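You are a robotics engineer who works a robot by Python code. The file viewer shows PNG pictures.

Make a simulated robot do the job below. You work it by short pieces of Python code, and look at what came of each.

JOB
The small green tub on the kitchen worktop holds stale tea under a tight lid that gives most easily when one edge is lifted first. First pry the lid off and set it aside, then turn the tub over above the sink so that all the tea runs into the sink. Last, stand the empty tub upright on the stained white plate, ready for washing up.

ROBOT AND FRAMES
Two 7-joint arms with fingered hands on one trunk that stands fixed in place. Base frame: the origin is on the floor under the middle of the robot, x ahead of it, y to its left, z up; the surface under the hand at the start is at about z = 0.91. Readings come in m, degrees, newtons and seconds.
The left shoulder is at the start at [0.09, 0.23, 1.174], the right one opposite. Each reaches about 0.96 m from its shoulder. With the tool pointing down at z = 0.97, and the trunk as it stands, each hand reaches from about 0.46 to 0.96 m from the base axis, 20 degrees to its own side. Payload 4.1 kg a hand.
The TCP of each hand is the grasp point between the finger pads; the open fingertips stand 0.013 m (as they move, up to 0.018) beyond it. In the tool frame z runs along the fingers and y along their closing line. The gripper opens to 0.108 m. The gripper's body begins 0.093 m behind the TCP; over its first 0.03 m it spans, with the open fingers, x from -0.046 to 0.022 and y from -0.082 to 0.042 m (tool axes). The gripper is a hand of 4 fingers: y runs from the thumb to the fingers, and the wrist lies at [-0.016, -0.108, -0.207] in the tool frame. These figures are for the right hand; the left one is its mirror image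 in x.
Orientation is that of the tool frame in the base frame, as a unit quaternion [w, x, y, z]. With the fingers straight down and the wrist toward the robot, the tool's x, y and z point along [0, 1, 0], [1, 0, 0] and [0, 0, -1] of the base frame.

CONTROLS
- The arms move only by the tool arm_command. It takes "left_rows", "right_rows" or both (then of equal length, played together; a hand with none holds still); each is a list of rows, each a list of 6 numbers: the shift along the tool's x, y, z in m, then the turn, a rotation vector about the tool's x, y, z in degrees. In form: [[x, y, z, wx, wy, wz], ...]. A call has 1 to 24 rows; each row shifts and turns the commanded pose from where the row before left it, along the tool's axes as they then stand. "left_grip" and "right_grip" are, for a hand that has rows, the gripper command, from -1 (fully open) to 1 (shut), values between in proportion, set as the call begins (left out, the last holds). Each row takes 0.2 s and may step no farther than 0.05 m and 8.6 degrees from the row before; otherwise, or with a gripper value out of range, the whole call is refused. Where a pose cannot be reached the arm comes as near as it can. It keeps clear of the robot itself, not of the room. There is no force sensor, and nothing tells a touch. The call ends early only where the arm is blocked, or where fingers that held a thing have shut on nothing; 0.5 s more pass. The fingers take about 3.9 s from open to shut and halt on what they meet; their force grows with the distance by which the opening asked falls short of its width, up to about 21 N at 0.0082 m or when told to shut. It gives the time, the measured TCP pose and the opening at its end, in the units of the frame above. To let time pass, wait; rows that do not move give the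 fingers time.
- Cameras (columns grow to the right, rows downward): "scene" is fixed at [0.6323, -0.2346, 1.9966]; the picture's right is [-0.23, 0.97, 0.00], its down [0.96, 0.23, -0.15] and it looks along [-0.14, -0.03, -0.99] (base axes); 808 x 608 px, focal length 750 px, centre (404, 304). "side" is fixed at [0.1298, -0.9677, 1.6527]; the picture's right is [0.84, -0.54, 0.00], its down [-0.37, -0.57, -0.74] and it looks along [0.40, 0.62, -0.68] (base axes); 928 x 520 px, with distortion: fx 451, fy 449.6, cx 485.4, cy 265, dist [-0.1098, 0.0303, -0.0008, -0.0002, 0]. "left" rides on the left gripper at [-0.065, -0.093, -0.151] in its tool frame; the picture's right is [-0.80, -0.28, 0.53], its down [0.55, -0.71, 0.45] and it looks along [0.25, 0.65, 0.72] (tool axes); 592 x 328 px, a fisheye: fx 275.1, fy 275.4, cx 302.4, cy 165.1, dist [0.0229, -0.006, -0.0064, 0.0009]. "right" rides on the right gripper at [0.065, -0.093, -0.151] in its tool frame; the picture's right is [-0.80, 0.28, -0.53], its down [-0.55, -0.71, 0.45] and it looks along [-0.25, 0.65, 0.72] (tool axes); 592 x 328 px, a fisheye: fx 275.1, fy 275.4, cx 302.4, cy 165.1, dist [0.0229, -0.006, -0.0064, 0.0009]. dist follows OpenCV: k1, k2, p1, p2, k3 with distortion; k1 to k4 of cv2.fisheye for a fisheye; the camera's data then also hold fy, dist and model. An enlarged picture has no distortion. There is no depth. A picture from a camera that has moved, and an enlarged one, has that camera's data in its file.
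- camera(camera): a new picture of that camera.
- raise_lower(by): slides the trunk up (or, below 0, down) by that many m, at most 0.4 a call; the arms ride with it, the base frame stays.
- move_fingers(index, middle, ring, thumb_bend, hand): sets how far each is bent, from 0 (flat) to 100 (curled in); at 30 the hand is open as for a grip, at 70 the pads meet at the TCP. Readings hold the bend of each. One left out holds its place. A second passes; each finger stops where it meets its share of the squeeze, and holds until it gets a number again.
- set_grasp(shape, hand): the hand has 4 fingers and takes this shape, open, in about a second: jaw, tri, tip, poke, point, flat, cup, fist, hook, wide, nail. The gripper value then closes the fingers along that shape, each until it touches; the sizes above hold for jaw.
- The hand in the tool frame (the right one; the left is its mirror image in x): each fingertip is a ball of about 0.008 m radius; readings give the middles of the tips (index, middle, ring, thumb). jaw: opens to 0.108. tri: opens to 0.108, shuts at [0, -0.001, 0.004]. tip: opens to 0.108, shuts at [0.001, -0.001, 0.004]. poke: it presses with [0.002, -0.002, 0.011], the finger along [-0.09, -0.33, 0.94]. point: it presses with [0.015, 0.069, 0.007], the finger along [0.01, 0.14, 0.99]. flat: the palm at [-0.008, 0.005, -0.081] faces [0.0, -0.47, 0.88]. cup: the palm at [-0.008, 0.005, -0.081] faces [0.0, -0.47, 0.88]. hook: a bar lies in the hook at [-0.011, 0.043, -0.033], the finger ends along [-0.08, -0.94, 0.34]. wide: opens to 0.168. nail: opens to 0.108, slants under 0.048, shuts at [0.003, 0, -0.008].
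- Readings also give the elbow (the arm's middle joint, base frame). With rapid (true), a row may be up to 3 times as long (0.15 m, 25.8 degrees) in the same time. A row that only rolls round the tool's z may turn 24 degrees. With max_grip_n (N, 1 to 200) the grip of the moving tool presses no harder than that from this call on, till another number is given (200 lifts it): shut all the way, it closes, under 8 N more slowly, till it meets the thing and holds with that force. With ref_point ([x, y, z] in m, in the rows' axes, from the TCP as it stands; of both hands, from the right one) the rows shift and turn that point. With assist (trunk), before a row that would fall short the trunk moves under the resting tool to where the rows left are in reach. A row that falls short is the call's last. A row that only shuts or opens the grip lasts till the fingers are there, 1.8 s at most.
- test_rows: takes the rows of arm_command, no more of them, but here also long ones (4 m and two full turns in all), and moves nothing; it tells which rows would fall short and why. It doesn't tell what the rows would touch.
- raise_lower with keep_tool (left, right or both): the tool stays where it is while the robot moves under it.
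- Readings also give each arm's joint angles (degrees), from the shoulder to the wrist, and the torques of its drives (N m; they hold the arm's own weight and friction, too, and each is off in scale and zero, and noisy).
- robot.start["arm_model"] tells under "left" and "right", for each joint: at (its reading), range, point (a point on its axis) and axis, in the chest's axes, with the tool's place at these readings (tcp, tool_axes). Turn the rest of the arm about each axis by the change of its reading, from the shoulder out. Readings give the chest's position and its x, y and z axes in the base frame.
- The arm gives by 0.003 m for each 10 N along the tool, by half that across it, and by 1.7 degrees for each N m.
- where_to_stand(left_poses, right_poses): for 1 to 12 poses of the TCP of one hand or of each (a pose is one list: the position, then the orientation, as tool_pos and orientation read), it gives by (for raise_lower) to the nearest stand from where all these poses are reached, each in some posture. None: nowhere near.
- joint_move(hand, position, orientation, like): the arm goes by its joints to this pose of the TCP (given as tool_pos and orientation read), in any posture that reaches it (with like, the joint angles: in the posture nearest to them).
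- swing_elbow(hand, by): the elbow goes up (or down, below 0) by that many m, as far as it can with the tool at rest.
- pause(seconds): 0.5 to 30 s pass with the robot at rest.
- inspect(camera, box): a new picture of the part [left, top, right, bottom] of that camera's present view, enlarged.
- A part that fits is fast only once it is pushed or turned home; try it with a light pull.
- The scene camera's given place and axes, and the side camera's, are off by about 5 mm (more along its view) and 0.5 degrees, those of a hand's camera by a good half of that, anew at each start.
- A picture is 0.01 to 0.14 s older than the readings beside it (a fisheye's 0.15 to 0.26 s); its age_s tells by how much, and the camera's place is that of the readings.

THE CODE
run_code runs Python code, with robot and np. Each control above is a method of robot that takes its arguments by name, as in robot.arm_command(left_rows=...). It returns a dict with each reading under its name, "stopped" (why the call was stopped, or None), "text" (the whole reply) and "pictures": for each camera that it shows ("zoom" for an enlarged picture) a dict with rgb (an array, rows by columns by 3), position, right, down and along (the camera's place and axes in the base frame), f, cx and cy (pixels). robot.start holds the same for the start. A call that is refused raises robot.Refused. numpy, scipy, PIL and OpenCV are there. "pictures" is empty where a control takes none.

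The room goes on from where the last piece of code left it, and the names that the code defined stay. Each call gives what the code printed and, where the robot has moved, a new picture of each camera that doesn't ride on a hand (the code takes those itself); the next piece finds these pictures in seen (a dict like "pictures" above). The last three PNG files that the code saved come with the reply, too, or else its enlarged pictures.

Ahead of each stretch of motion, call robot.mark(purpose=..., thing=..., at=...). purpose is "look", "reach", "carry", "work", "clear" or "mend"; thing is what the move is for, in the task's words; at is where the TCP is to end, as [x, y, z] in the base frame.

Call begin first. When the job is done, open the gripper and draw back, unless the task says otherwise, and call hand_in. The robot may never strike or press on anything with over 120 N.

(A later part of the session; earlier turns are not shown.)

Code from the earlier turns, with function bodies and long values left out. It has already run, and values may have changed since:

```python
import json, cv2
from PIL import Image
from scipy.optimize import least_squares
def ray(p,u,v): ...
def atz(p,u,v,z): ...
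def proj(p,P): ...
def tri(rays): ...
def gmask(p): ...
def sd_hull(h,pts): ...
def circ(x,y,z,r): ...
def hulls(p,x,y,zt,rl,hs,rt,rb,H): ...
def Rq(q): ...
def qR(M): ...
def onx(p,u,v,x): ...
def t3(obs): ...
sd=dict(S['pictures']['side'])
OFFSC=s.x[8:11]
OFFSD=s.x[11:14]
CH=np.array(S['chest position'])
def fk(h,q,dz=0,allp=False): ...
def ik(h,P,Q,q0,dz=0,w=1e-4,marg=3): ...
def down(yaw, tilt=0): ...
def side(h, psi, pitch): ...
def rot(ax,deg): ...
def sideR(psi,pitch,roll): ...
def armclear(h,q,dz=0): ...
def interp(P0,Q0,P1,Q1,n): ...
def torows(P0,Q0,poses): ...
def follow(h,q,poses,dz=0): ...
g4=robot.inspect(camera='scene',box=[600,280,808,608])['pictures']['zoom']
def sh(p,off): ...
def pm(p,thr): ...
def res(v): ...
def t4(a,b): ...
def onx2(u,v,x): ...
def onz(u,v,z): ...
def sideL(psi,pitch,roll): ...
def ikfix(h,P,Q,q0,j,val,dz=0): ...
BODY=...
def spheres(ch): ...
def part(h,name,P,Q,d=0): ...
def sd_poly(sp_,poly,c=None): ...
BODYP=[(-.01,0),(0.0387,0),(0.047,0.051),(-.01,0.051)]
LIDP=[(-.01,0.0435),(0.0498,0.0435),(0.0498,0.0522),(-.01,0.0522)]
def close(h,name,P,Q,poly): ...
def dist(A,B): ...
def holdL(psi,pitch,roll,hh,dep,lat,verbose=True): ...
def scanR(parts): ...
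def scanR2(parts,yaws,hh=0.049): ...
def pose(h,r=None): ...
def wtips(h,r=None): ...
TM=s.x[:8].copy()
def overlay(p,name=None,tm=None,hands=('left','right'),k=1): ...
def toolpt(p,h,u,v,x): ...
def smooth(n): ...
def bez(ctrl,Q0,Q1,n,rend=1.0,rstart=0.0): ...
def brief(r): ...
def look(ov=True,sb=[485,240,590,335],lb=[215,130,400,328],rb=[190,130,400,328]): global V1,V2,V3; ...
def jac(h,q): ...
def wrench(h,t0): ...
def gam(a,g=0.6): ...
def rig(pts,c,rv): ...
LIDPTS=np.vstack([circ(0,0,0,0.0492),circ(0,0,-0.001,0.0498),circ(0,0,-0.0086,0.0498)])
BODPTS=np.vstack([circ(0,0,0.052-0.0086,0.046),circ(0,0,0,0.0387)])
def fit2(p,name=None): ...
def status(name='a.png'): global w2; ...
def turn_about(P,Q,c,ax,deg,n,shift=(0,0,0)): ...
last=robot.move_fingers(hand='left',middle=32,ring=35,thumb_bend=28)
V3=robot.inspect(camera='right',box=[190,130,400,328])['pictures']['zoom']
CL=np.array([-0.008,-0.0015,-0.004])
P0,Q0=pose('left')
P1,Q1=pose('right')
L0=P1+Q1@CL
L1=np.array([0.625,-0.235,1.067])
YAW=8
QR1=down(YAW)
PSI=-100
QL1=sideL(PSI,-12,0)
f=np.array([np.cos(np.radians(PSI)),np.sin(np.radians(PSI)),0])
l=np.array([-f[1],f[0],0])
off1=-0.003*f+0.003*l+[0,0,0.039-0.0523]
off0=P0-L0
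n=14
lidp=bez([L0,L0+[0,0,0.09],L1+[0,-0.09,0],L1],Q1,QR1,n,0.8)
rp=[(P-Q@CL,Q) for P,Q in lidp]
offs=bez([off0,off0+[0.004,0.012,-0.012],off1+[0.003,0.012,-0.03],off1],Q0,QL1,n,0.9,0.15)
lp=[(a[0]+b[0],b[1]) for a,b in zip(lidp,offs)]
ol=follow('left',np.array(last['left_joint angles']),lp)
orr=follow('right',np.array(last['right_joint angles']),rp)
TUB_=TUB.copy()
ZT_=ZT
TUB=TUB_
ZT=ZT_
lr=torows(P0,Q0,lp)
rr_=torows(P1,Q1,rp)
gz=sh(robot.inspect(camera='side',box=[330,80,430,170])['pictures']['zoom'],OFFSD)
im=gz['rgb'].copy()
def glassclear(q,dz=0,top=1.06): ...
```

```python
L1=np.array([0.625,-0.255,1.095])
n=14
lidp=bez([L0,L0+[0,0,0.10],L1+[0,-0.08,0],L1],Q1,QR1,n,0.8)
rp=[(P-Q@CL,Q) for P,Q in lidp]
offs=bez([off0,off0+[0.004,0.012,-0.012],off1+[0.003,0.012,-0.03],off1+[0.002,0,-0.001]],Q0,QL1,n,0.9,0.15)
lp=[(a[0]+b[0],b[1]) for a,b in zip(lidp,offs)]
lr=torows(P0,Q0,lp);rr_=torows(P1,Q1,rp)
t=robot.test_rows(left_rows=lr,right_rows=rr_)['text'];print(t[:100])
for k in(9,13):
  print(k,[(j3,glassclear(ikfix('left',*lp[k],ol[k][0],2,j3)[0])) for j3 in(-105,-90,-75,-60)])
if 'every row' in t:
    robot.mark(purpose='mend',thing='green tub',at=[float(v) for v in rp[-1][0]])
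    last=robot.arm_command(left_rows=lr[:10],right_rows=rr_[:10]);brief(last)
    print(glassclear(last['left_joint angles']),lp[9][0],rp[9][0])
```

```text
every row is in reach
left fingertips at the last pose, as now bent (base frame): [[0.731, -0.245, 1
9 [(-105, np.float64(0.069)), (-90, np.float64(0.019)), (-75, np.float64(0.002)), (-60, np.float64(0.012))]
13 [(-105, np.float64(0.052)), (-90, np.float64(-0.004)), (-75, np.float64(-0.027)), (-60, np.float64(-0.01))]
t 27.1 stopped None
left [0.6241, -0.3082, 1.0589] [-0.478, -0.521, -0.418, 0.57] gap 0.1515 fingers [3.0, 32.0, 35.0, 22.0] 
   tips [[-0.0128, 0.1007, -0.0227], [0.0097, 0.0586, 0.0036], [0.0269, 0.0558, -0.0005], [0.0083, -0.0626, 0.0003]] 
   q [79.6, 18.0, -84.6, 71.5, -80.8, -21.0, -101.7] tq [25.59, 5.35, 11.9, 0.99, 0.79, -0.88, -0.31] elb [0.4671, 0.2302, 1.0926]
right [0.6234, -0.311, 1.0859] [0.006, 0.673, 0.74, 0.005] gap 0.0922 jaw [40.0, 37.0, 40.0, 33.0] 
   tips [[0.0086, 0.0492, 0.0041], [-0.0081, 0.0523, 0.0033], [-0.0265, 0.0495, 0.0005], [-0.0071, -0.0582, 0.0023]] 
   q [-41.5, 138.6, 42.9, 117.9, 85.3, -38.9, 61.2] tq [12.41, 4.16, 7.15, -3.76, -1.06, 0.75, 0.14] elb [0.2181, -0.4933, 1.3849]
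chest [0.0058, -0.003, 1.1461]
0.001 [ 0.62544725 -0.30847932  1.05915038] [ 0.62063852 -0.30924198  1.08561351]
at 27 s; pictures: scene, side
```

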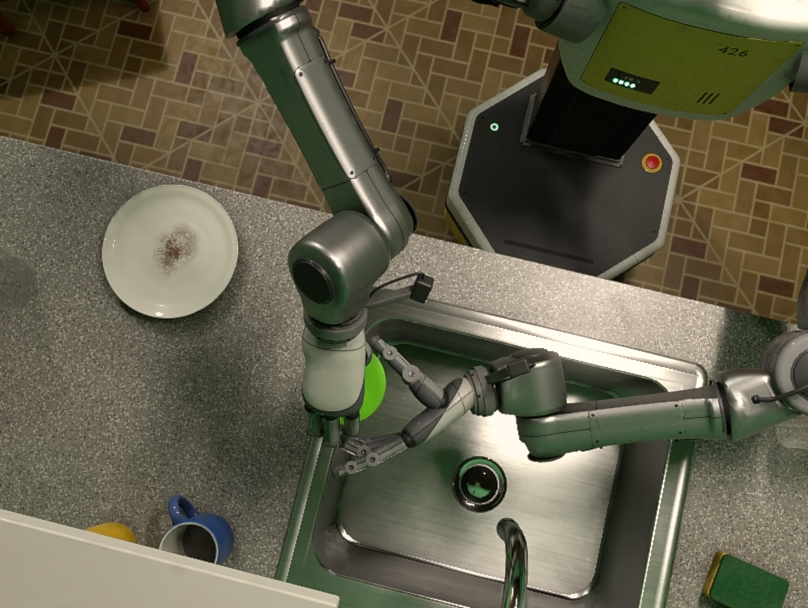

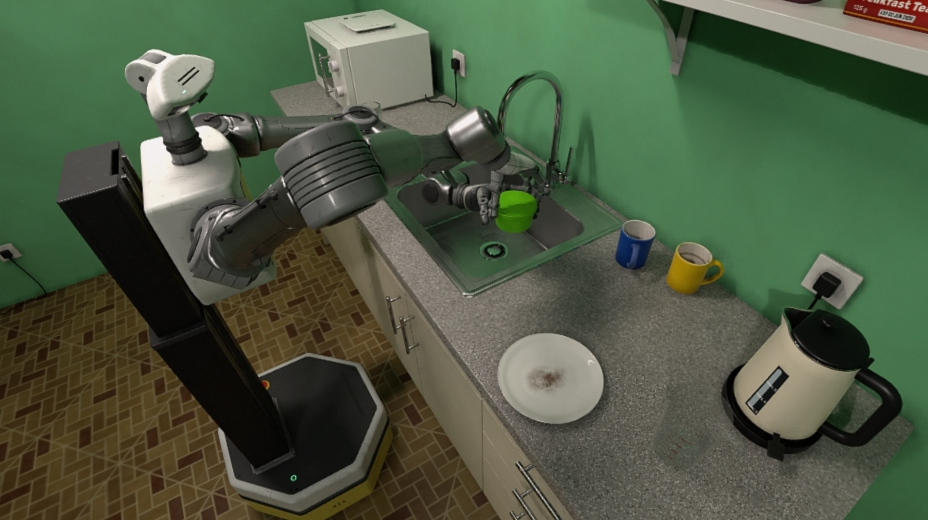

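```python
g5=robot.inspect(camera='scene',box=[600,280,808,608])['pictures']['zoom']
Image.fromarray(gam(np.hstack([g4['rgb'][100:420,560:],g5['rgb'][100:420,560:]]),.7)).resize((992,640)).save('a.png')
Image.fromarray(robot.inspect(camera='side',box=[330,80,430,170])['pictures']['zoom']['rgb']).save('b.png')
P0,Q0=pose('left');q=np.array(last['left_joint angles']);q2=np.array(last['right_joint angles'])
for dz in(0.04,0.08,0.12,0.16,0.2):
    q,e,a=ik('left',P0,Q0,q,dz);q2,_,_=ik('right',*pose('right'),q2,dz);print(dz,q.round(),armclear('left',q,dz)['elbow'],glassclear(q,dz),q2.round())
for dz in(0.12,0.16,0.2):
    print(dz,[(j3,glassclear(ikfix('left',*lp[13],q,2,j3,dz)[0],dz)) for j3 in(-105,-90,-75,-60,-45)])
```

```text
0.04 [ 79.  16. -88.  67. -87. -24. -94.] [0.466 0.216 1.117] 0.026 [-47. 139.  42. 118.  77. -35.  67.]
0.08 [ 77.  13. -91.  63. -91. -28. -90.] [0.461 0.206 1.14 ] 0.049 [-54. 140.  42. 119.  66. -33.  75.]
0.12 [ 75.  11. -94.  58. -95. -31. -86.] [0.455 0.193 1.162] 0.074 [-61. 140.  44. 118.  56. -31.  82.]
0.16 [ 73.   8. -97.  52. -99. -34. -82.] [0.446 0.178 1.183] 0.102 [-63. 144.  37. 116.  43. -26.  95.]
0.2 [  71.    4. -100.   44. -102.  -38.  -77.] [0.434 0.159 1.203] 0.132 [-63. 144.  28. 113.  13. -17. 122.]
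0.12 [(-105, np.float64(0.083)), (-90, np.float64(0.042)), (-75, np.float64(0.018)), (-60, np.float64(0.02)), (-45, np.float64(0.04))]
0.16 [(-105, np.float64(0.097)), (-90, np.float64(0.063)), (-75, np.float64(0.041)), (-60, np.float64(0.039)), (-45, np.float64(0.054))]
0.2 [(-105, np.float64(0.113)), (-90, np.float64(0.086)), (-75, np.float64(0.067)), (-60, np.float64(0.063)), (-45, np.float64(0.072))]
at 27 s; pictures: a.png, b.png
```

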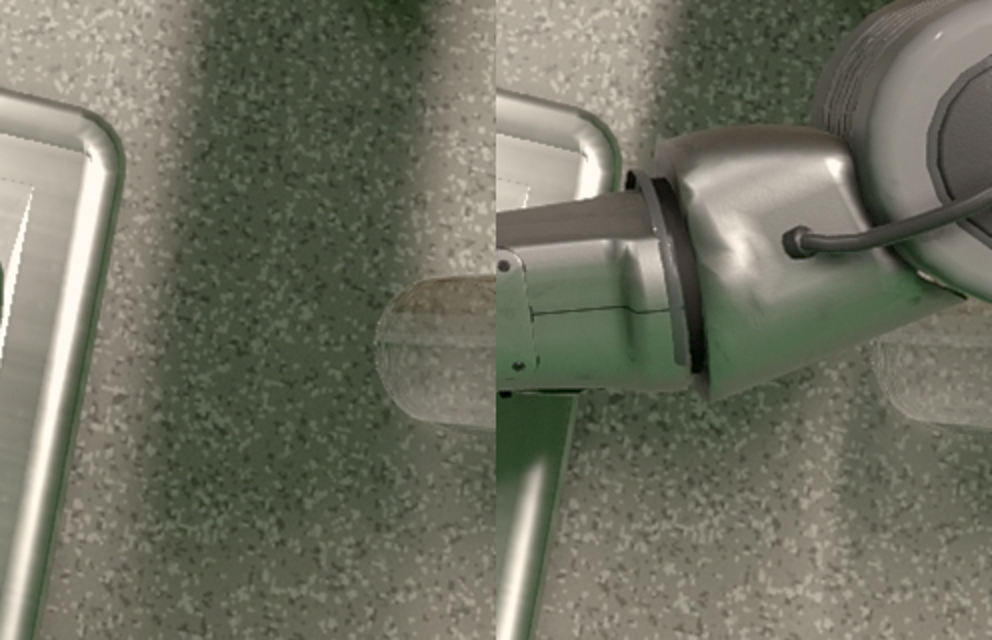

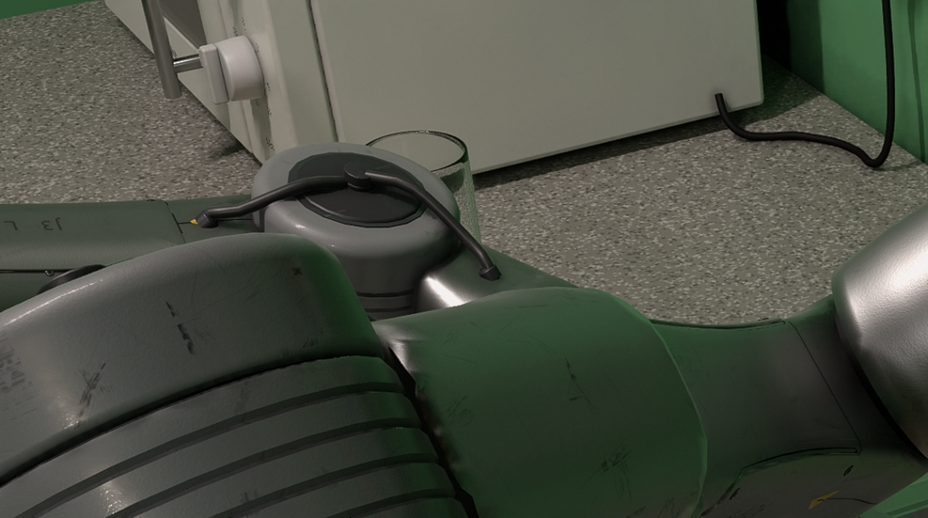

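```python
q2=np.array(last['right_joint angles'])
for dz in(0.08,0.12,0.15):
    print('dz',dz)
    for nm,P,yaws in(('pry',[0.625,-0.25,1.12],(8,)),('lid',[0.70,-0.58,0.924],(-20,0,20)),('lid2',[0.66,-0.52,0.924],(-20,0,20)),('plate',[0.492,-0.625,0.965],(-20,0,20))):
        for y in yaws:
            q,e,a=ik('right',np.array(P),down(y),q2,dz);print('  ',nm,y,q.round(),round(e,4),round(a,1))
    q,e,a=ik('right',np.array([0.625,-0.25,1.13]),down(8)@rot([1,0,0],-14),q2,dz);print('   tilt',q.round(),round(e,4),round(a,1))
```

```text
dz 0.08
   pry 8 [-53. 144.  50. 119.  75. -38.  71.] 0.0 0.0
   lid -20 [-63. 144.  10.  91.  12. -11. 143.] 0.0754 7.7
   lid 0 [-63. 144.  19.  92. 136.   7.  -1.] 0.0755 10.4
   lid 20 [-63. 144.  19.  94. 124.   8.  -6.] 0.0745 15.0
   lid2 -20 [-63. 144.  12.  97.  11. -13. 143.] 0.0445 3.9
   lid2 0 [-63. 144.  22.  97. 148.   7. -12.] 0.0444 9.4
   lid2 20 [-63. 144.  20.  99. 123.   7.  -3.] 0.0443 9.0
   plate -20 [-57. 108.  23. 112.  50. -29.  71.] 0.0 0.0
   plate 0 [-57. 108.  27. 108.  81. -21.  26.] 0.0 0.0
   plate 20 [-18.  92.   9. 102. 101. -45. -18.] 0.0 0.0
   tilt [-60. 137.  53. 125.  42. -39.  92.] 0.0 0.0
dz 0.12
   pry 8 [-60. 144.  52. 119.  65. -37.  77.] 0.0 0.0
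   lid -20 [-63. 144.   8.  93.   6. -13. 149.] 0.105 7.7
   lid 0 [-63. 144.  12.  93.  30.  -8. 108.] 0.1087 12.4
   lid 20 [-63. 144.  18.  96. 132.  10. -15.] 0.1034 15.1
   lid2 -20 [-63. 144.  10.  98.   3. -14. 151.] 0.0757 4.0
   lid2 0 [-63. 144.  20. 100. 149.  10. -15.] 0.075 9.2
   lid2 20 [-63. 144.  20. 101. 137.   9. -18.] 0.0741 10.4
   plate -20 [-20.  93.  -5. 113.  49. -41.  60.] 0.0 0.0
   plate 0 [-21.  96.  -5. 109.  72. -29.  26.] 0.0 0.0
   plate 20 [-14.  87.   3. 101.  97. -45. -18.] 0.0 0.0
   tilt [-63. 139.  49. 124.  31. -37. 101.] 0.0 0.0
dz 0.15
   pry 8 [-63. 144.  49. 119.  55. -33.  85.] 0.0027 2.0
   lid -20 [-63. 144.   7.  94.   4. -14. 151.] 0.1281 7.3
   lid 0 [-63. 144.  18.  96. 152.  12. -20.] 0.1268 11.3
   lid 20 [-63. 144.  18.  97. 139.  11. -23.] 0.126 15.5
   lid2 -20 [-63. 144.   8.  99.  -0. -15. 155.] 0.0998 3.8
   lid2 0 [-63. 144.   9.  97. -18. -12. 157.] 0.1011 10.6
   lid2 20 [-63. 144.  19. 102. 142.  11. -25.] 0.0977 10.8
   plate -20 [-63. 128.   3.  94. -32.  -7. 169.] 0.0029 1.9
   plate 0 [-16.  90.  -8. 107.  68. -32.  24.] 0.0 0.0
   plate 20 [-12.  84.  -0. 100.  94. -44. -19.] 0.0 0.0
   tilt [-63. 142.  43. 123.  21. -35. 111.] 0.0 0.0
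at 27 s; pictures: none, as the robot has not moved
```

```python
last=robot.raise_lower(by=0.11,keep_tool='both');brief(last)
DZ=last['chest position'][2]-CH[2];print(DZ,glassclear(last['left_joint angles'],DZ))
V3=robot.inspect(camera='right',box=[190,130,400,328])['pictures']['zoom'];overlay(V3,'c.png',tm=False,hands=(),k=1.5)
```

```text
t 29.5 stopped None
left [0.6241, -0.3083, 1.0586] [-0.478, -0.521, -0.418, 0.57] gap 0.1515 fingers [3.0, 32.0, 35.0, 22.0] 
   tips [[-0.0128, 0.1007, -0.0227], [0.0097, 0.0586, 0.0036], [0.0269, 0.0558, -0.0005], [0.0083, -0.0626, 0.0003]] 
   q [74.4, 12.4, -91.1, 61.2, -94.7, -28.9, -89.2] tq [25.05, 4.24, 10.75, 1.45, 0.9, -0.9, -0.31] elb [0.4547, 0.2065, 1.1504]
right [0.6235, -0.3105, 1.0855] [0.005, 0.673, 0.74, 0.004] gap 0.0921 jaw [40.0, 37.0, 40.0, 33.0] 
   tips [[0.0086, 0.0492, 0.0041], [-0.0081, 0.0523, 0.0033], [-0.0265, 0.0495, 0.0005], [-0.0071, -0.0582, 0.0023]] 
   q [-56.9, 140.2, 41.4, 119.7, 57.6, -31.6, 81.7] tq [13.54, 0.49, 6.91, -2.89, -0.74, 0.17, 0.08] elb [0.2559, -0.4999, 1.4521]
chest [0.0053, -0.003, 1.253]
0.10989999999999989 0.06
at 29 s; pictures: scene, side, c.png
```

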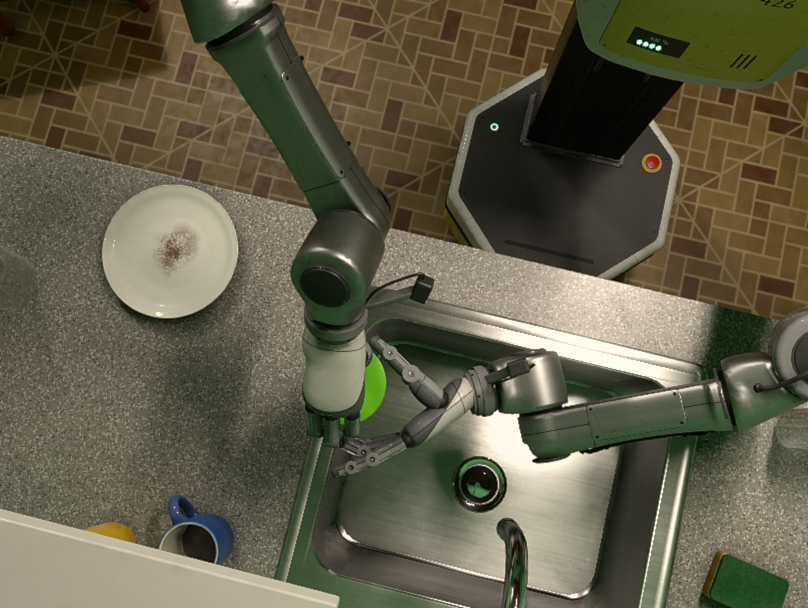

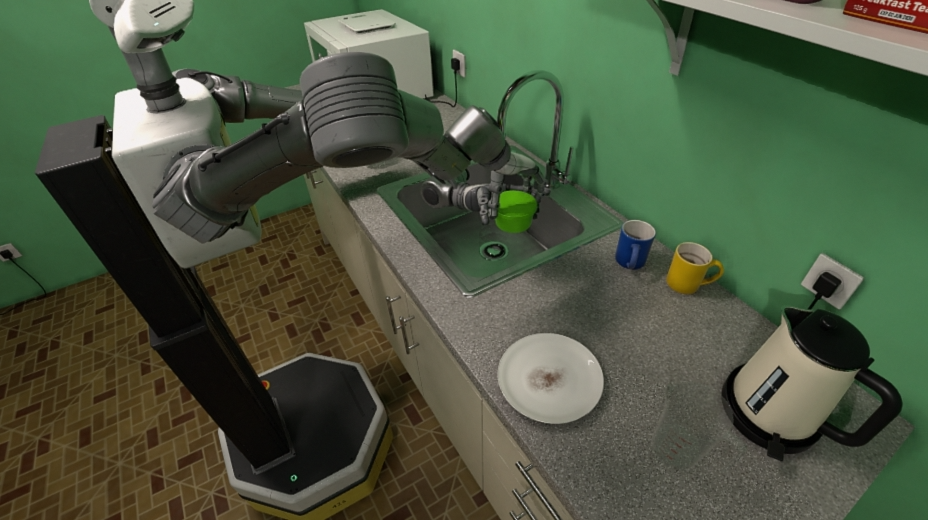

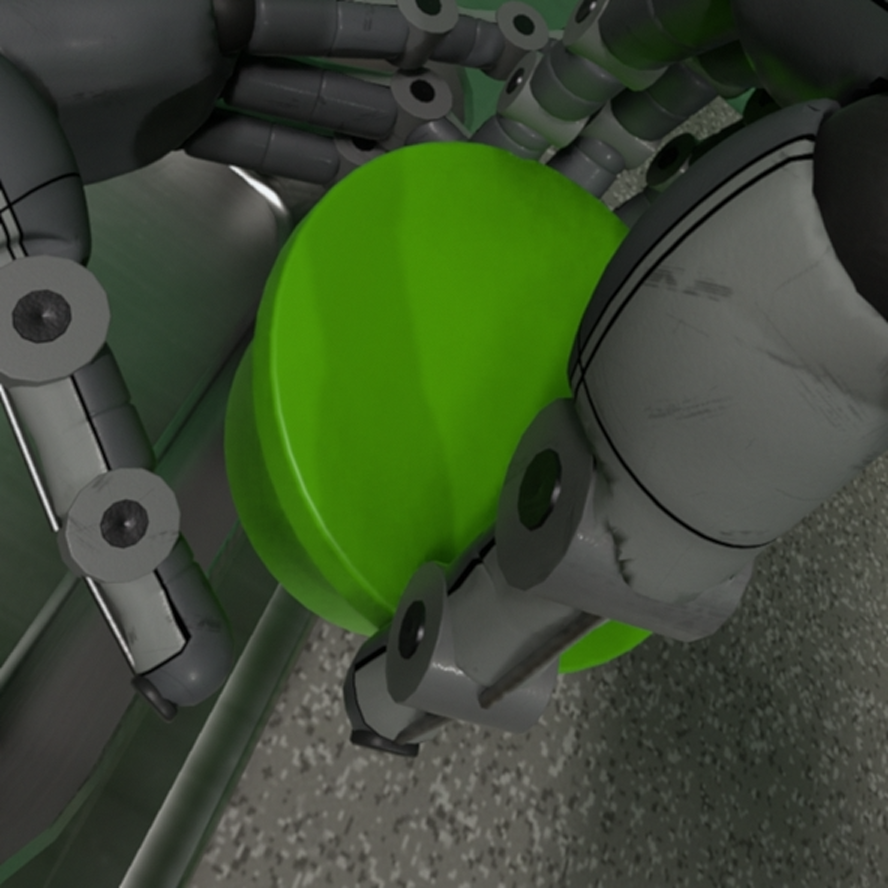

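```python
L1=np.array([0.615,-0.25,1.13])
P0,Q0=pose('left');P1,Q1=pose('right')
n=5
rp=bez([P1,L1-QR1@CL],Q1,QR1,n);lp=bez([P0,L1+off1+[0.001,0,-0.0015]],Q0,QL1,n)
lr=torows(P0,Q0,lp);rr_=torows(P1,Q1,rp)
t=robot.test_rows(left_rows=lr+[[0]*6]*3,right_rows=rr_+[[0,0.004,-0.004,-5,-1,0]]*3)['text'];print(t[:200])
if 'every row' in t:
    robot.mark(purpose='mend',thing='green tub',at=[float(v) for v in rp[-1][0]])
    last=robot.arm_command(left_rows=lr,right_rows=rr_);brief(last)
    print(glassclear(last['left_joint angles'],DZ),lp[-1][0],rp[-1][0])
    P1,Q1=pose('right');TM[:3]=P1+Q1@CL
    def sbox(P,w=55):
        u,v=proj(sd,P)[0];return [int(u-w),int(v-w*.8),int(u+w),int(v+w*.8)]
    look(sb=sbox(TM[:3]-[0,0,0.015],45),lb=[200,100,440,328],rb=[170,130,390,328]);print(wtips('left')-TM[:3],wtips('right')-TM[:3])
```

```text
every row is in reach
left fingertips at the last pose, as now bent (base frame): [[0.722, -0.24, 1.122], [0.676, -0.263, 1.107], [0.673, -0.262, 1.089], [0.556, -0.239, 1.108]]
right fingertips at th
t 31.1 stopped None
left [0.6195, -0.247, 1.1155] [-0.498, -0.482, -0.404, 0.596] gap 0.1514 fingers [3.0, 32.0, 35.0, 21.0] 
   tips [[-0.0128, 0.1007, -0.0227], [0.0097, 0.0586, 0.0036], [0.0269, 0.0558, -0.0005], [0.0083, -0.0626, 0.0003]] 
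   q [72.1, 22.8, -86.2, 75.4, -89.6, -28.9, -94.3] tq [24.53, 4.54, 11.39, 1.53, 0.63, -1.04, -0.32] elb [0.4545, 0.2746, 1.1584]
right [0.6135, -0.2438, 1.1254] [-0.003, 0.656, 0.754, -0.002] gap 0.0921 jaw [40.0, 37.0, 39.0, 33.0] 
   tips [[0.0086, 0.0492, 0.0041], [-0.0081, 0.0523, 0.0033], [-0.027, 0.0483, 0.0002], [-0.0071, -0.0582, 0.0023]] 
   q [-49.8, 146.0, 43.3, 122.3, 67.6, -34.2, 80.8] tq [12.91, 0.98, 6.18, -2.89, -0.84, 0.34, 0.15] elb [0.2637, -0.4651, 1.4881]
chest [0.0053, -0.0027, 1.253]
0.037 [ 0.61947537 -0.24756652  1.1152    ] [ 0.61537202 -0.2418691   1.126     ]
[[ 0.10986974  0.01162962 -0.00624594]
 [ 0.06303919 -0.01085992 -0.02272228]
 [ 0.0603337  -0.00993391 -0.04039466]
 [-0.05563482  0.01400012 -0.02185754]] [[ 0.04785698  0.02346178 -0.00842108]
 [ 0.05324296  0.00735049 -0.00767444]
 [ 0.05191818 -0.011924   -0.00458263]
 [-0.056323   -0.00694684 -0.0059035 ]]
at 31 s; pictures: scene, side, a.png, b.png, c.png
```

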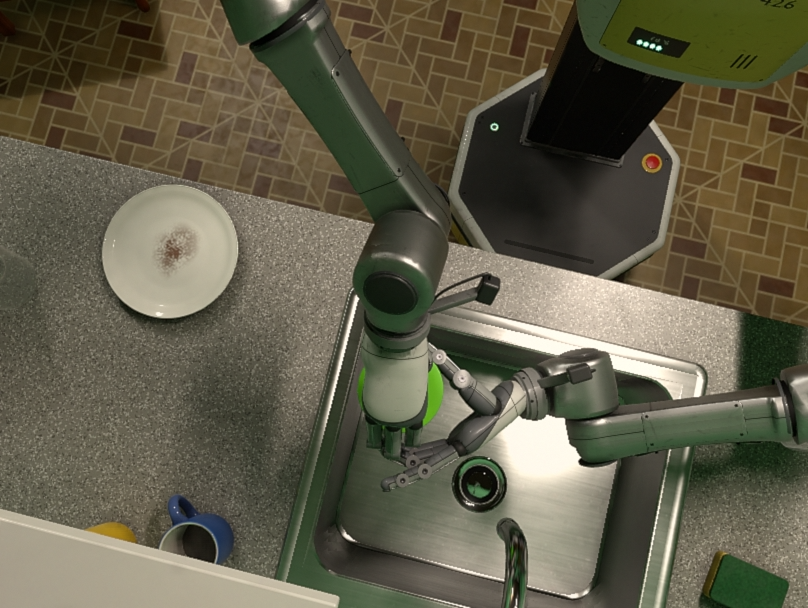

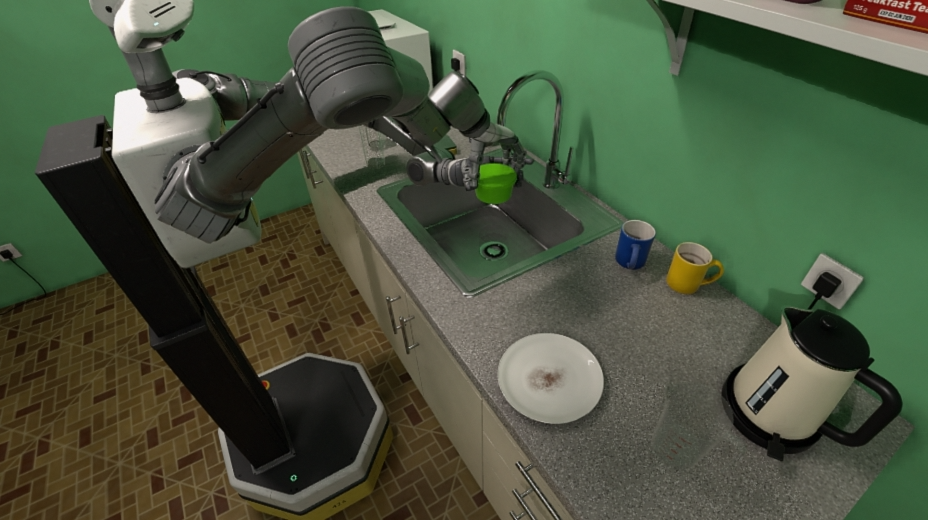

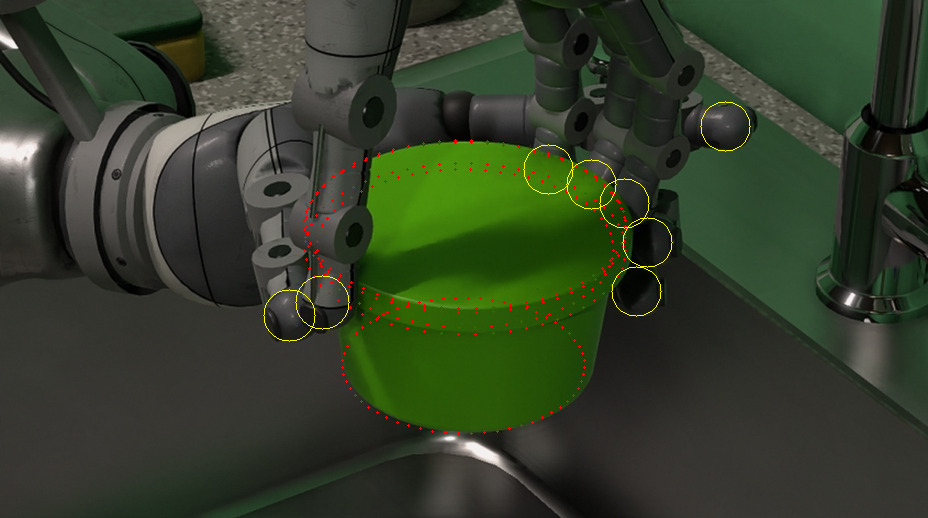

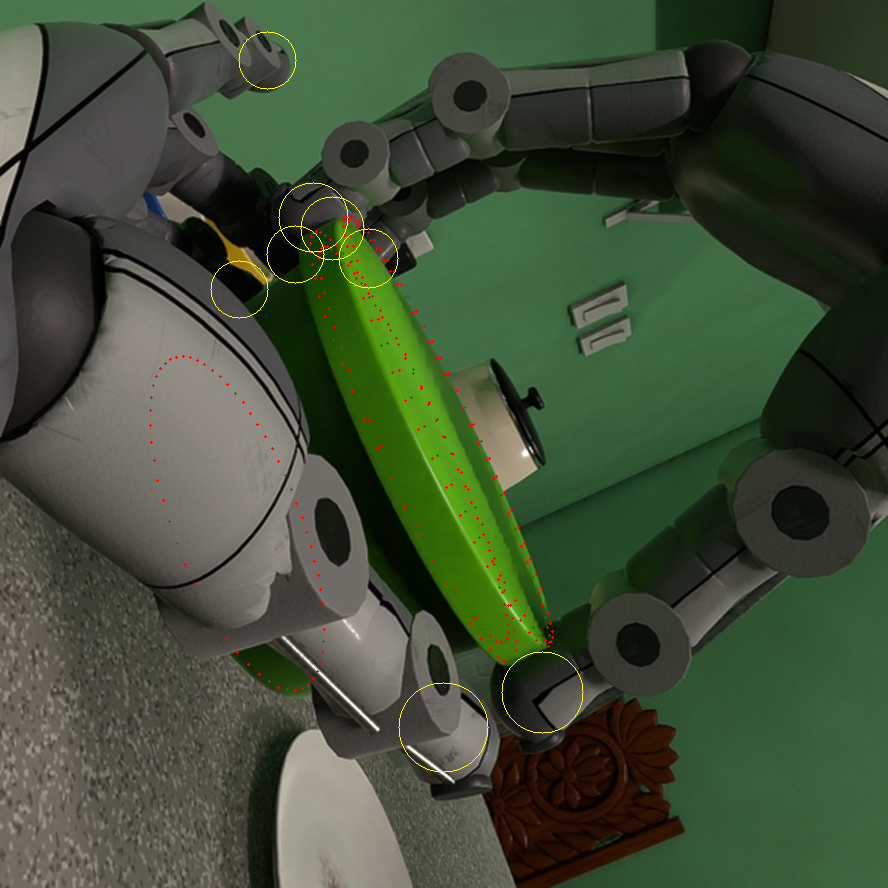

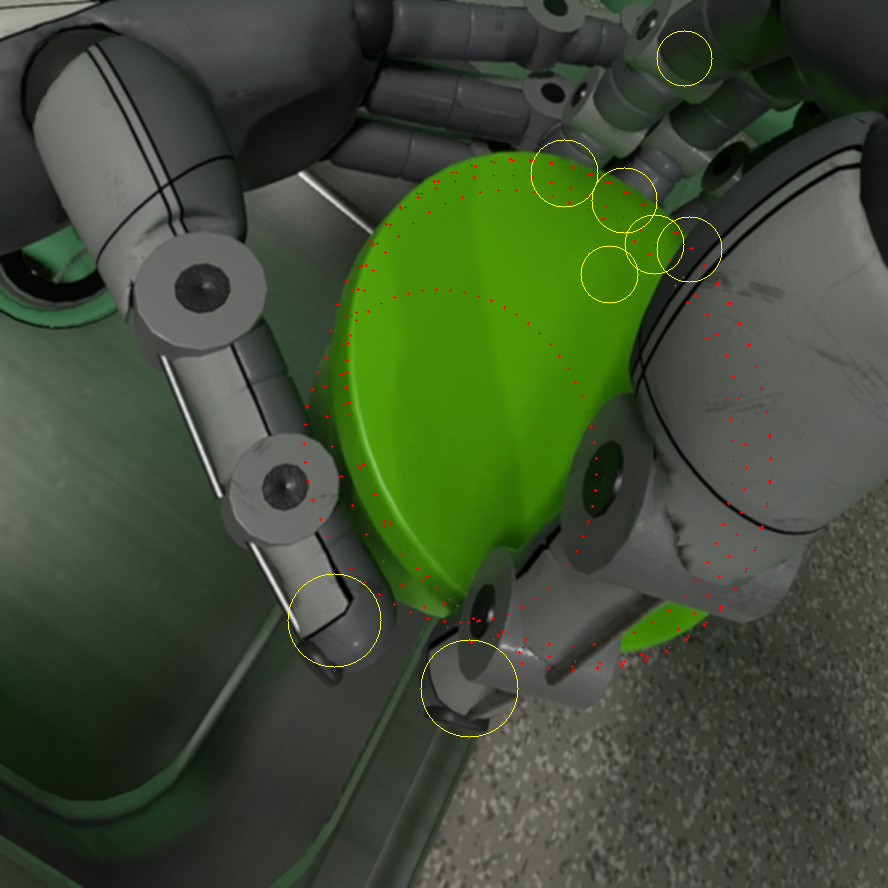

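```python
TL0=np.array(last['left_joint torques']);TR0=np.array(last['right_joint torques'])
robot.mark(purpose='reach',thing='green tub',at=last['left_tool_pos'])
last=robot.move_fingers(hand='left',middle=100,ring=100,thumb_bend=100);brief(last)
SB=sbox(TM[:3]-[0,0,0.015],45)
look(False,sb=SB,lb=[200,100,440,328],rb=[170,130,390,328]);print(wtips('left')-TM[:3],wtips('right')-TM[:3])
```

```text
t 32.5 stopped None
left [0.6184, -0.2458, 1.1154] [-0.499, -0.482, -0.403, 0.596] gap 0.1473 fingers [3.0, 47.0, 51.0, 33.0] 
   tips [[-0.0128, 0.1007, -0.0227], [0.0147, 0.0382, 0.0028], [0.0362, 0.0338, 0.0004], [0.0067, -0.0595, 0.0015]] 
   q [72.1, 22.8, -86.3, 75.2, -89.8, -29.0, -94.0] tq [24.91, 4.6, 11.94, 2.39, 0.88, -1.1, -0.26] elb [0.4545, 0.2746, 1.1584]
right [0.6152, -0.2416, 1.126] [-0.003, 0.656, 0.754, -0.002] gap 0.0918 jaw [40.0, 37.0, 39.0, 34.0] 
   tips [[0.0082, 0.0474, 0.005], [-0.0081, 0.0523, 0.0033], [-0.0272, 0.049, 0.0005], [-0.0072, -0.0585, 0.0017]] 
   q [-49.6, 146.1, 43.3, 122.2, 68.0, -34.2, 80.6] tq [12.89, -0.01, 5.89, -2.89, -0.82, 0.11, 0.02] elb [0.2682, -0.462, 1.4866]
chest [0.0049, -0.0015, 1.2534]
[[ 0.10875423  0.01286995 -0.00617348]
 [ 0.04183454 -0.00633178 -0.02775585]
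 [ 0.03713628 -0.00768664 -0.04928399]
 [-0.05381985  0.01379762 -0.0202709 ]] [[ 0.04782322  0.02501744 -0.00870929]
 [ 0.05494296  0.00955049 -0.00707444]
 [ 0.05433695 -0.00982496 -0.00428788]
 [-0.05490198 -0.00488794 -0.00470162]]
at 32 s; pictures: scene, side, a.png, b.png, c.png
```

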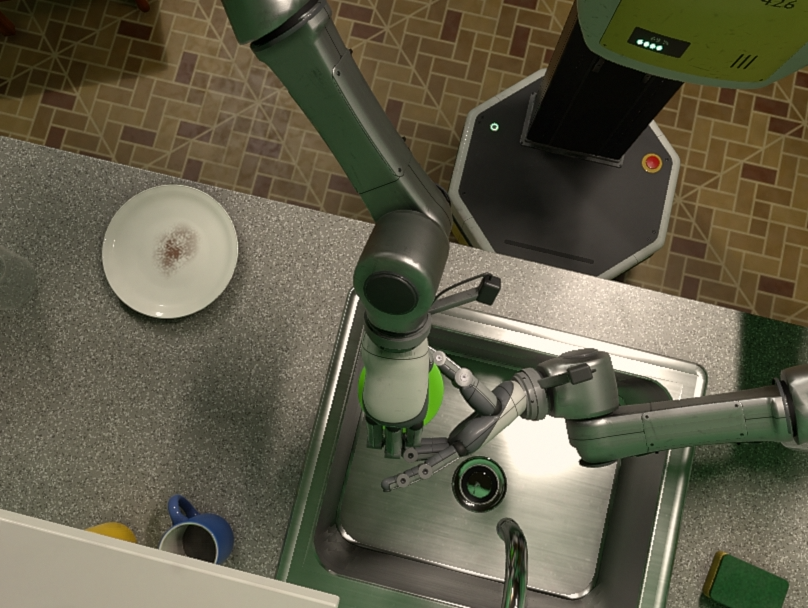

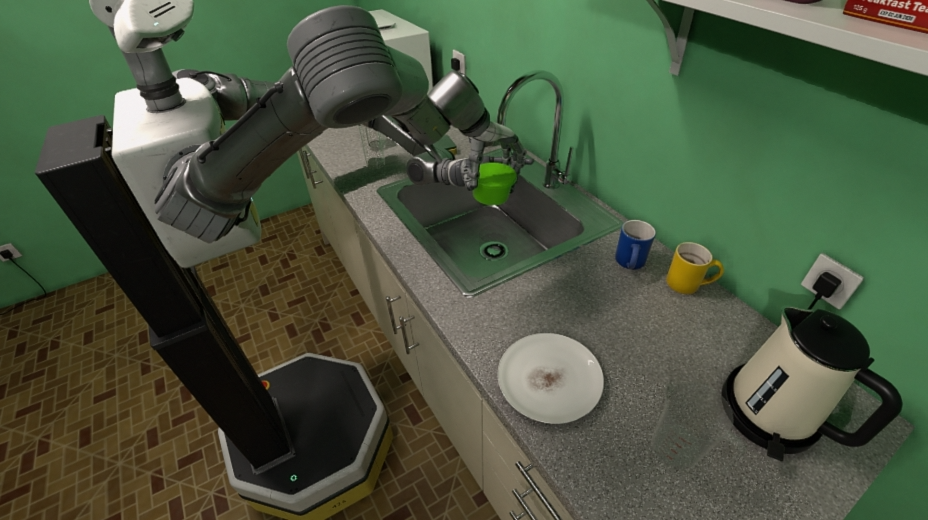

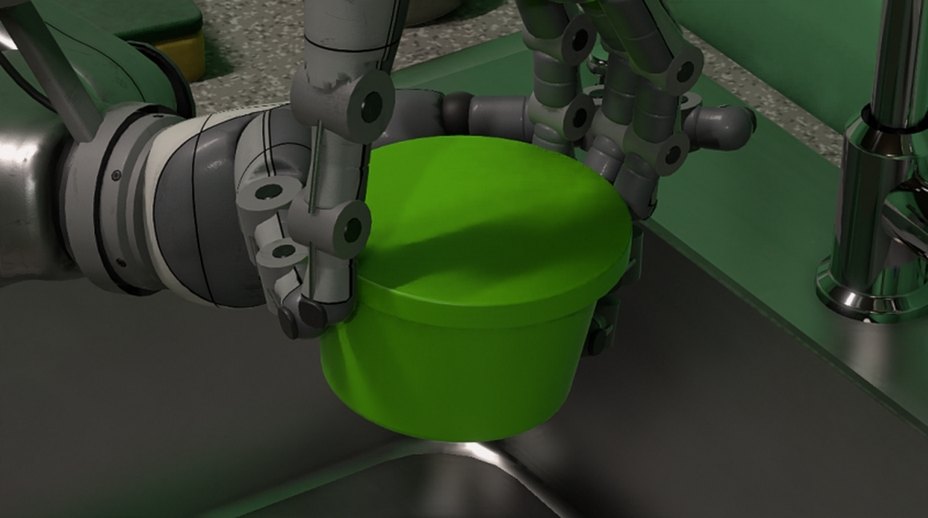

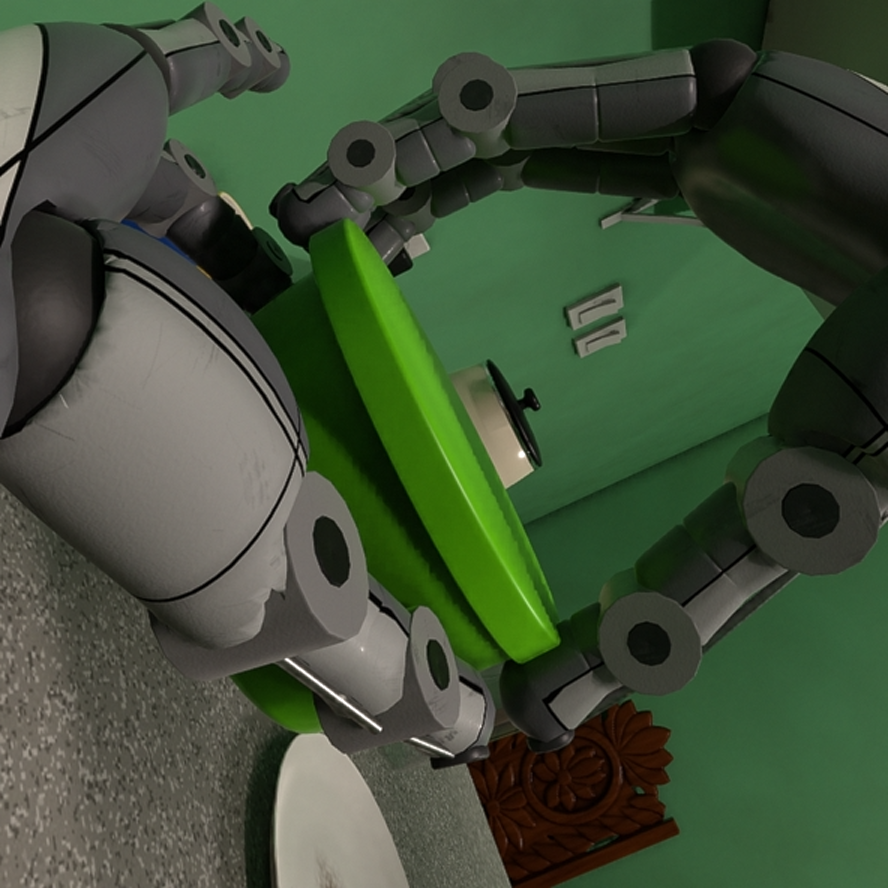

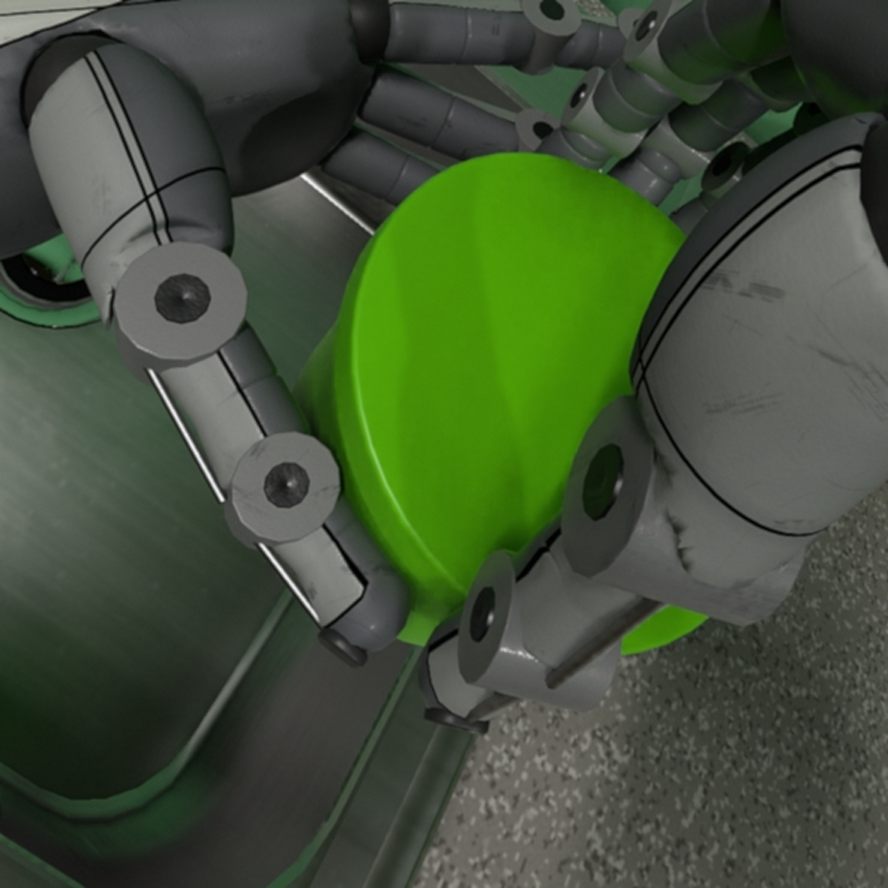

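```python
def cmask(p,excl=None,thr=30):
    a=p['rgb'].astype(float)
    m=((a[...,1]>1.35*a[...,0])&(a[...,1]>2.6*a[...,2])&(a[...,1]>thr)).astype(np.uint8)
    m=cv2.morphologyEx(m,cv2.MORPH_OPEN,np.ones((3,3)))
    cs,_=cv2.findContours(m,cv2.RETR_EXTERNAL,cv2.CHAIN_APPROX_NONE)
    return np.vstack([c[:,0] for c in cs if cv2.contourArea(c)>200]).astype(float)[::2]
def fit3(views,c0,name='a.png',init=None):
    cs=[cmask(p,thr=18) for p in views]
    def mod(v):
        return rig(LIDPTS,c0+v[0:3],v[3:5]*10),rig(BODPTS-[0,0,0.052],c0+v[5:8],v[8:10]*10)
    def res(v):
        l,b=mod(v);o=[]
        for i,(p,c) in enumerate(zip(views,cs)):
            q=sh(p,v[10+3*i:13+3*i]);d=np.minimum(sd_hull(proj(q,l),c),sd_hull(proj(q,b),c))
            o.append(np.where(d<0,-2*np.tanh(-d/3),d));o.append(v[10+3*i:13+3*i]/0.0005)
        o.append((v[0:3]-v[5:8])/0.002)
        return np.concatenate(o)
    x0=np.zeros(10+3*len(views))
    if init is not None:x0[:10]=init
    f=least_squares(res,x0,x_scale=0.001,loss='soft_l1',diff_step=None)
    print('lid',(f.x[:3]*1e3).round(1),np.degrees(f.x[3:5]*10).round(1),'body top',(f.x[5:8]*1e3).round(1),np.degrees(f.x[8:10]*10).round(1),(f.x[10:]*1e3).round(1))
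    ims=[]
    for i,p in enumerate(views):
        im=gam(p['rgb']).copy()
        for h in mod(f.x):
            for u,v in proj(sh(p,f.x[10+3*i:13+3*i]),h)[::2]: cv2.circle(im,(int(round(u)),int(round(v))),1,(255,0,0),-1)
        ims.append(cv2.resize(im,(int(im.shape[1]*592/im.shape[0]),592)))
    Image.fromarray(np.hstack(ims[:3])).save(name);return f.x
V4=sh(robot.inspect(camera='scene',box=[340,330,480,480])['pictures']['zoom'],OFFSC)
x=fit3([V1,V2,V3,V4],TM[:3].copy(),init=[0,0.002,0.001,0.003,0.004,0,0.002,0,0.004,0.008])
Image.fromarray(gam(robot.inspect(camera='left',box=[265,155,335,225])['pictures']['zoom']['rgb'],.5)).save('b.png')
Image.fromarray(gam(V1['rgb'],.55)).save('c.png')
```

```text
lid [-2.2 -1.6 61.2] [-19.9 -25.4] body top [-14.1   5.4  34.1] [ 1.6 -1.3] [ 44.   89.9 -34.6   0.5 -75.3   0.1  -0.5   0.3   5.2  -3.4  -0.3  -0.1]
at 32 s; pictures: b.png, c.png
```

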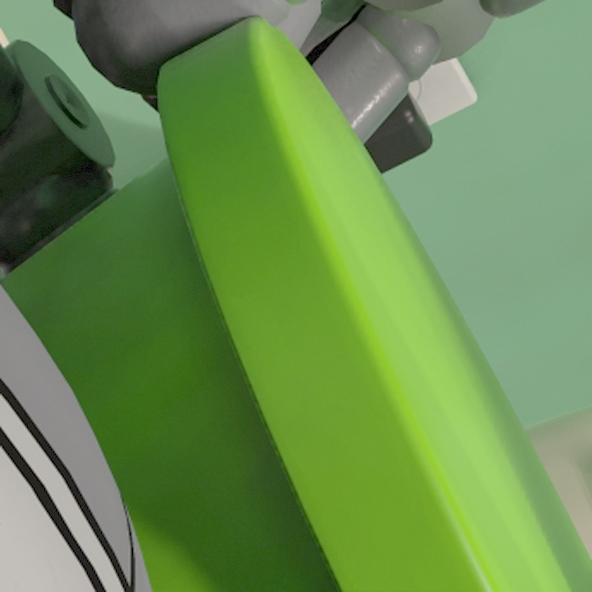

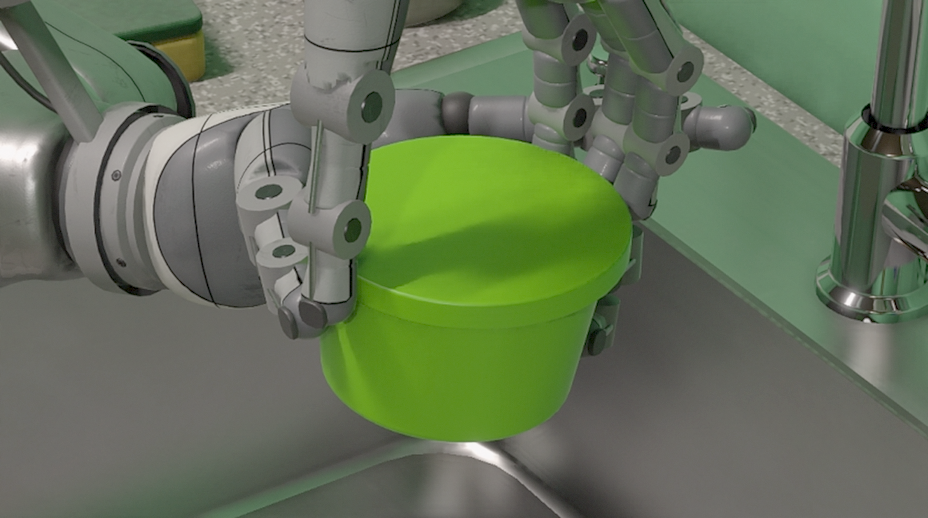

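```python
def fitman(obs,c0):
    def mod(v):
        return rig(LIDPTS,c0+v[0:3],v[3:5]*10),rig(BODPTS-[0,0,0.052],c0+v[5:8],v[8:10]*10)
    def res(v):
        l,b=mod(v);o=[]
        for i,(p,k,cl,cb) in enumerate(obs):
            q=sh(p,v[10+3*i:13+3*i])
            if len(cl):o.append(sd_hull(proj(q,l),np.array(cl)/k))
            if len(cb):o.append(sd_hull(proj(q,b),np.array(cb)/k))
            o.append(v[10+3*i:13+3*i]/0.0015)
        return np.concatenate(o)
    f=least_squares(res,np.zeros(10+3*len(obs)),x_scale=0.001)
    print('lid',(f.x[:3]*1e3).round(1),np.degrees(f.x[3:5]*10).round(1),'body top',(f.x[5:8]*1e3).round(1),np.degrees(f.x[8:10]*10).round(1),(f.x[10:]*1e3).round(1),np.std(f.fun).round(2))
    return f.x
obs=[(V1,1,[(380,147),(420,138),(465,135),(520,140),(570,157),(610,180),(632,215),(628,268),(597,298),(550,318),(490,326),(420,322),(360,305)],[(597,300),(587,340),(576,385),(562,410),(520,433),(465,441),(410,432),(360,408),(330,378),(320,345)]),
(V2,1.5,[(347,219),(400,280),(450,370),(500,485),(540,570),(560,640),(517,662),(470,605),(420,520),(370,420),(325,310),(311,240)],[(312,275),(252,315),(235,678),(270,715),(310,733)]),
(V3,1.5,[(520,153),(450,169),(385,220),(345,295),(600,172),(670,220),(630,654),(700,622)],[(335,325),(305,372),(296,395),(400,640),(420,645)])]
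x=fitman(obs,TM[:3].copy())
```

```text
lid [ 0.2 -1.   2.5] [0.1 1. ] body top [-2.3 -0.8 -1.1] [0.1 5.8] [ 0.1  2.4 -1.2  0.8 -1.5  1.6 -0.9 -0.9 -0.3] 1.36
at 32 s; pictures: none, as the robot has not moved
```

```python
P1,Q1=pose('right')
hinge=P1+Q1@np.array([-0.008,-0.048,-0.003])
rp=turn_about(P1,Q1,hinge,-Q1[:,0],6,3,shift=(0,0,0.004))
robot.mark(purpose='work',thing='lid',at=[float(v) for v in rp[-1][0]])
last=robot.arm_command(right_rows=torows(P1,Q1,rp));brief(last)
look(False,sb=SB,lb=[200,100,440,328],rb=[170,130,390,328]);print(wtips('left')-TM[:3],wtips('right')-TM[:3]);print(wrench('left',TL0))
```

```text
t 34.3 stopped None
left [0.6187, -0.246, 1.1154] [-0.499, -0.482, -0.404, 0.597] gap 0.1473 fingers [3.0, 47.0, 51.0, 33.0] 
   tips [[-0.0128, 0.1007, -0.0227], [0.0147, 0.0382, 0.0028], [0.0371, 0.0332, 0.0005], [0.0067, -0.0595, 0.0015]] 
   q [72.1, 22.8, -86.3, 75.2, -89.8, -29.0, -94.0] tq [24.8, 3.95, 11.83, 2.46, 0.65, -1.27, -0.27] elb [0.4545, 0.2746, 1.1584]
right [0.6145, -0.2424, 1.1338] [0.034, 0.657, 0.752, 0.038] gap 0.0918 jaw [40.0, 37.0, 39.0, 34.0] 
   tips [[0.0082, 0.0474, 0.005], [-0.0081, 0.0523, 0.0033], [-0.0272, 0.049, 0.0005], [-0.0072, -0.0585, 0.0017]] 
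   q [-52.0, 142.1, 44.9, 125.2, 53.6, -36.2, 89.7] tq [12.21, 1.91, 5.88, -3.75, -0.7, -0.27, -0.02] elb [0.2548, -0.4854, 1.4726]
chest [0.0049, -0.0017, 1.2534]
[[ 0.10906961  0.01266345 -0.00637399]
 [ 0.04210704 -0.0065277  -0.02783242]
 [ 0.03672425 -0.00805007 -0.05021004]
 [-0.05353179  0.01360202 -0.02015202]] [[ 0.04748181  0.02405515  0.00424885]
 [ 0.05432738  0.00853598  0.00645872]
 [ 0.05335398 -0.01086711  0.00893104]
 [-0.05518038 -0.005395   -0.00323602]]
[-1.85  0.16  1.23  0.02  0.11  0.24]
at 34 s; pictures: scene, side, a.png, b.png, c.png
```

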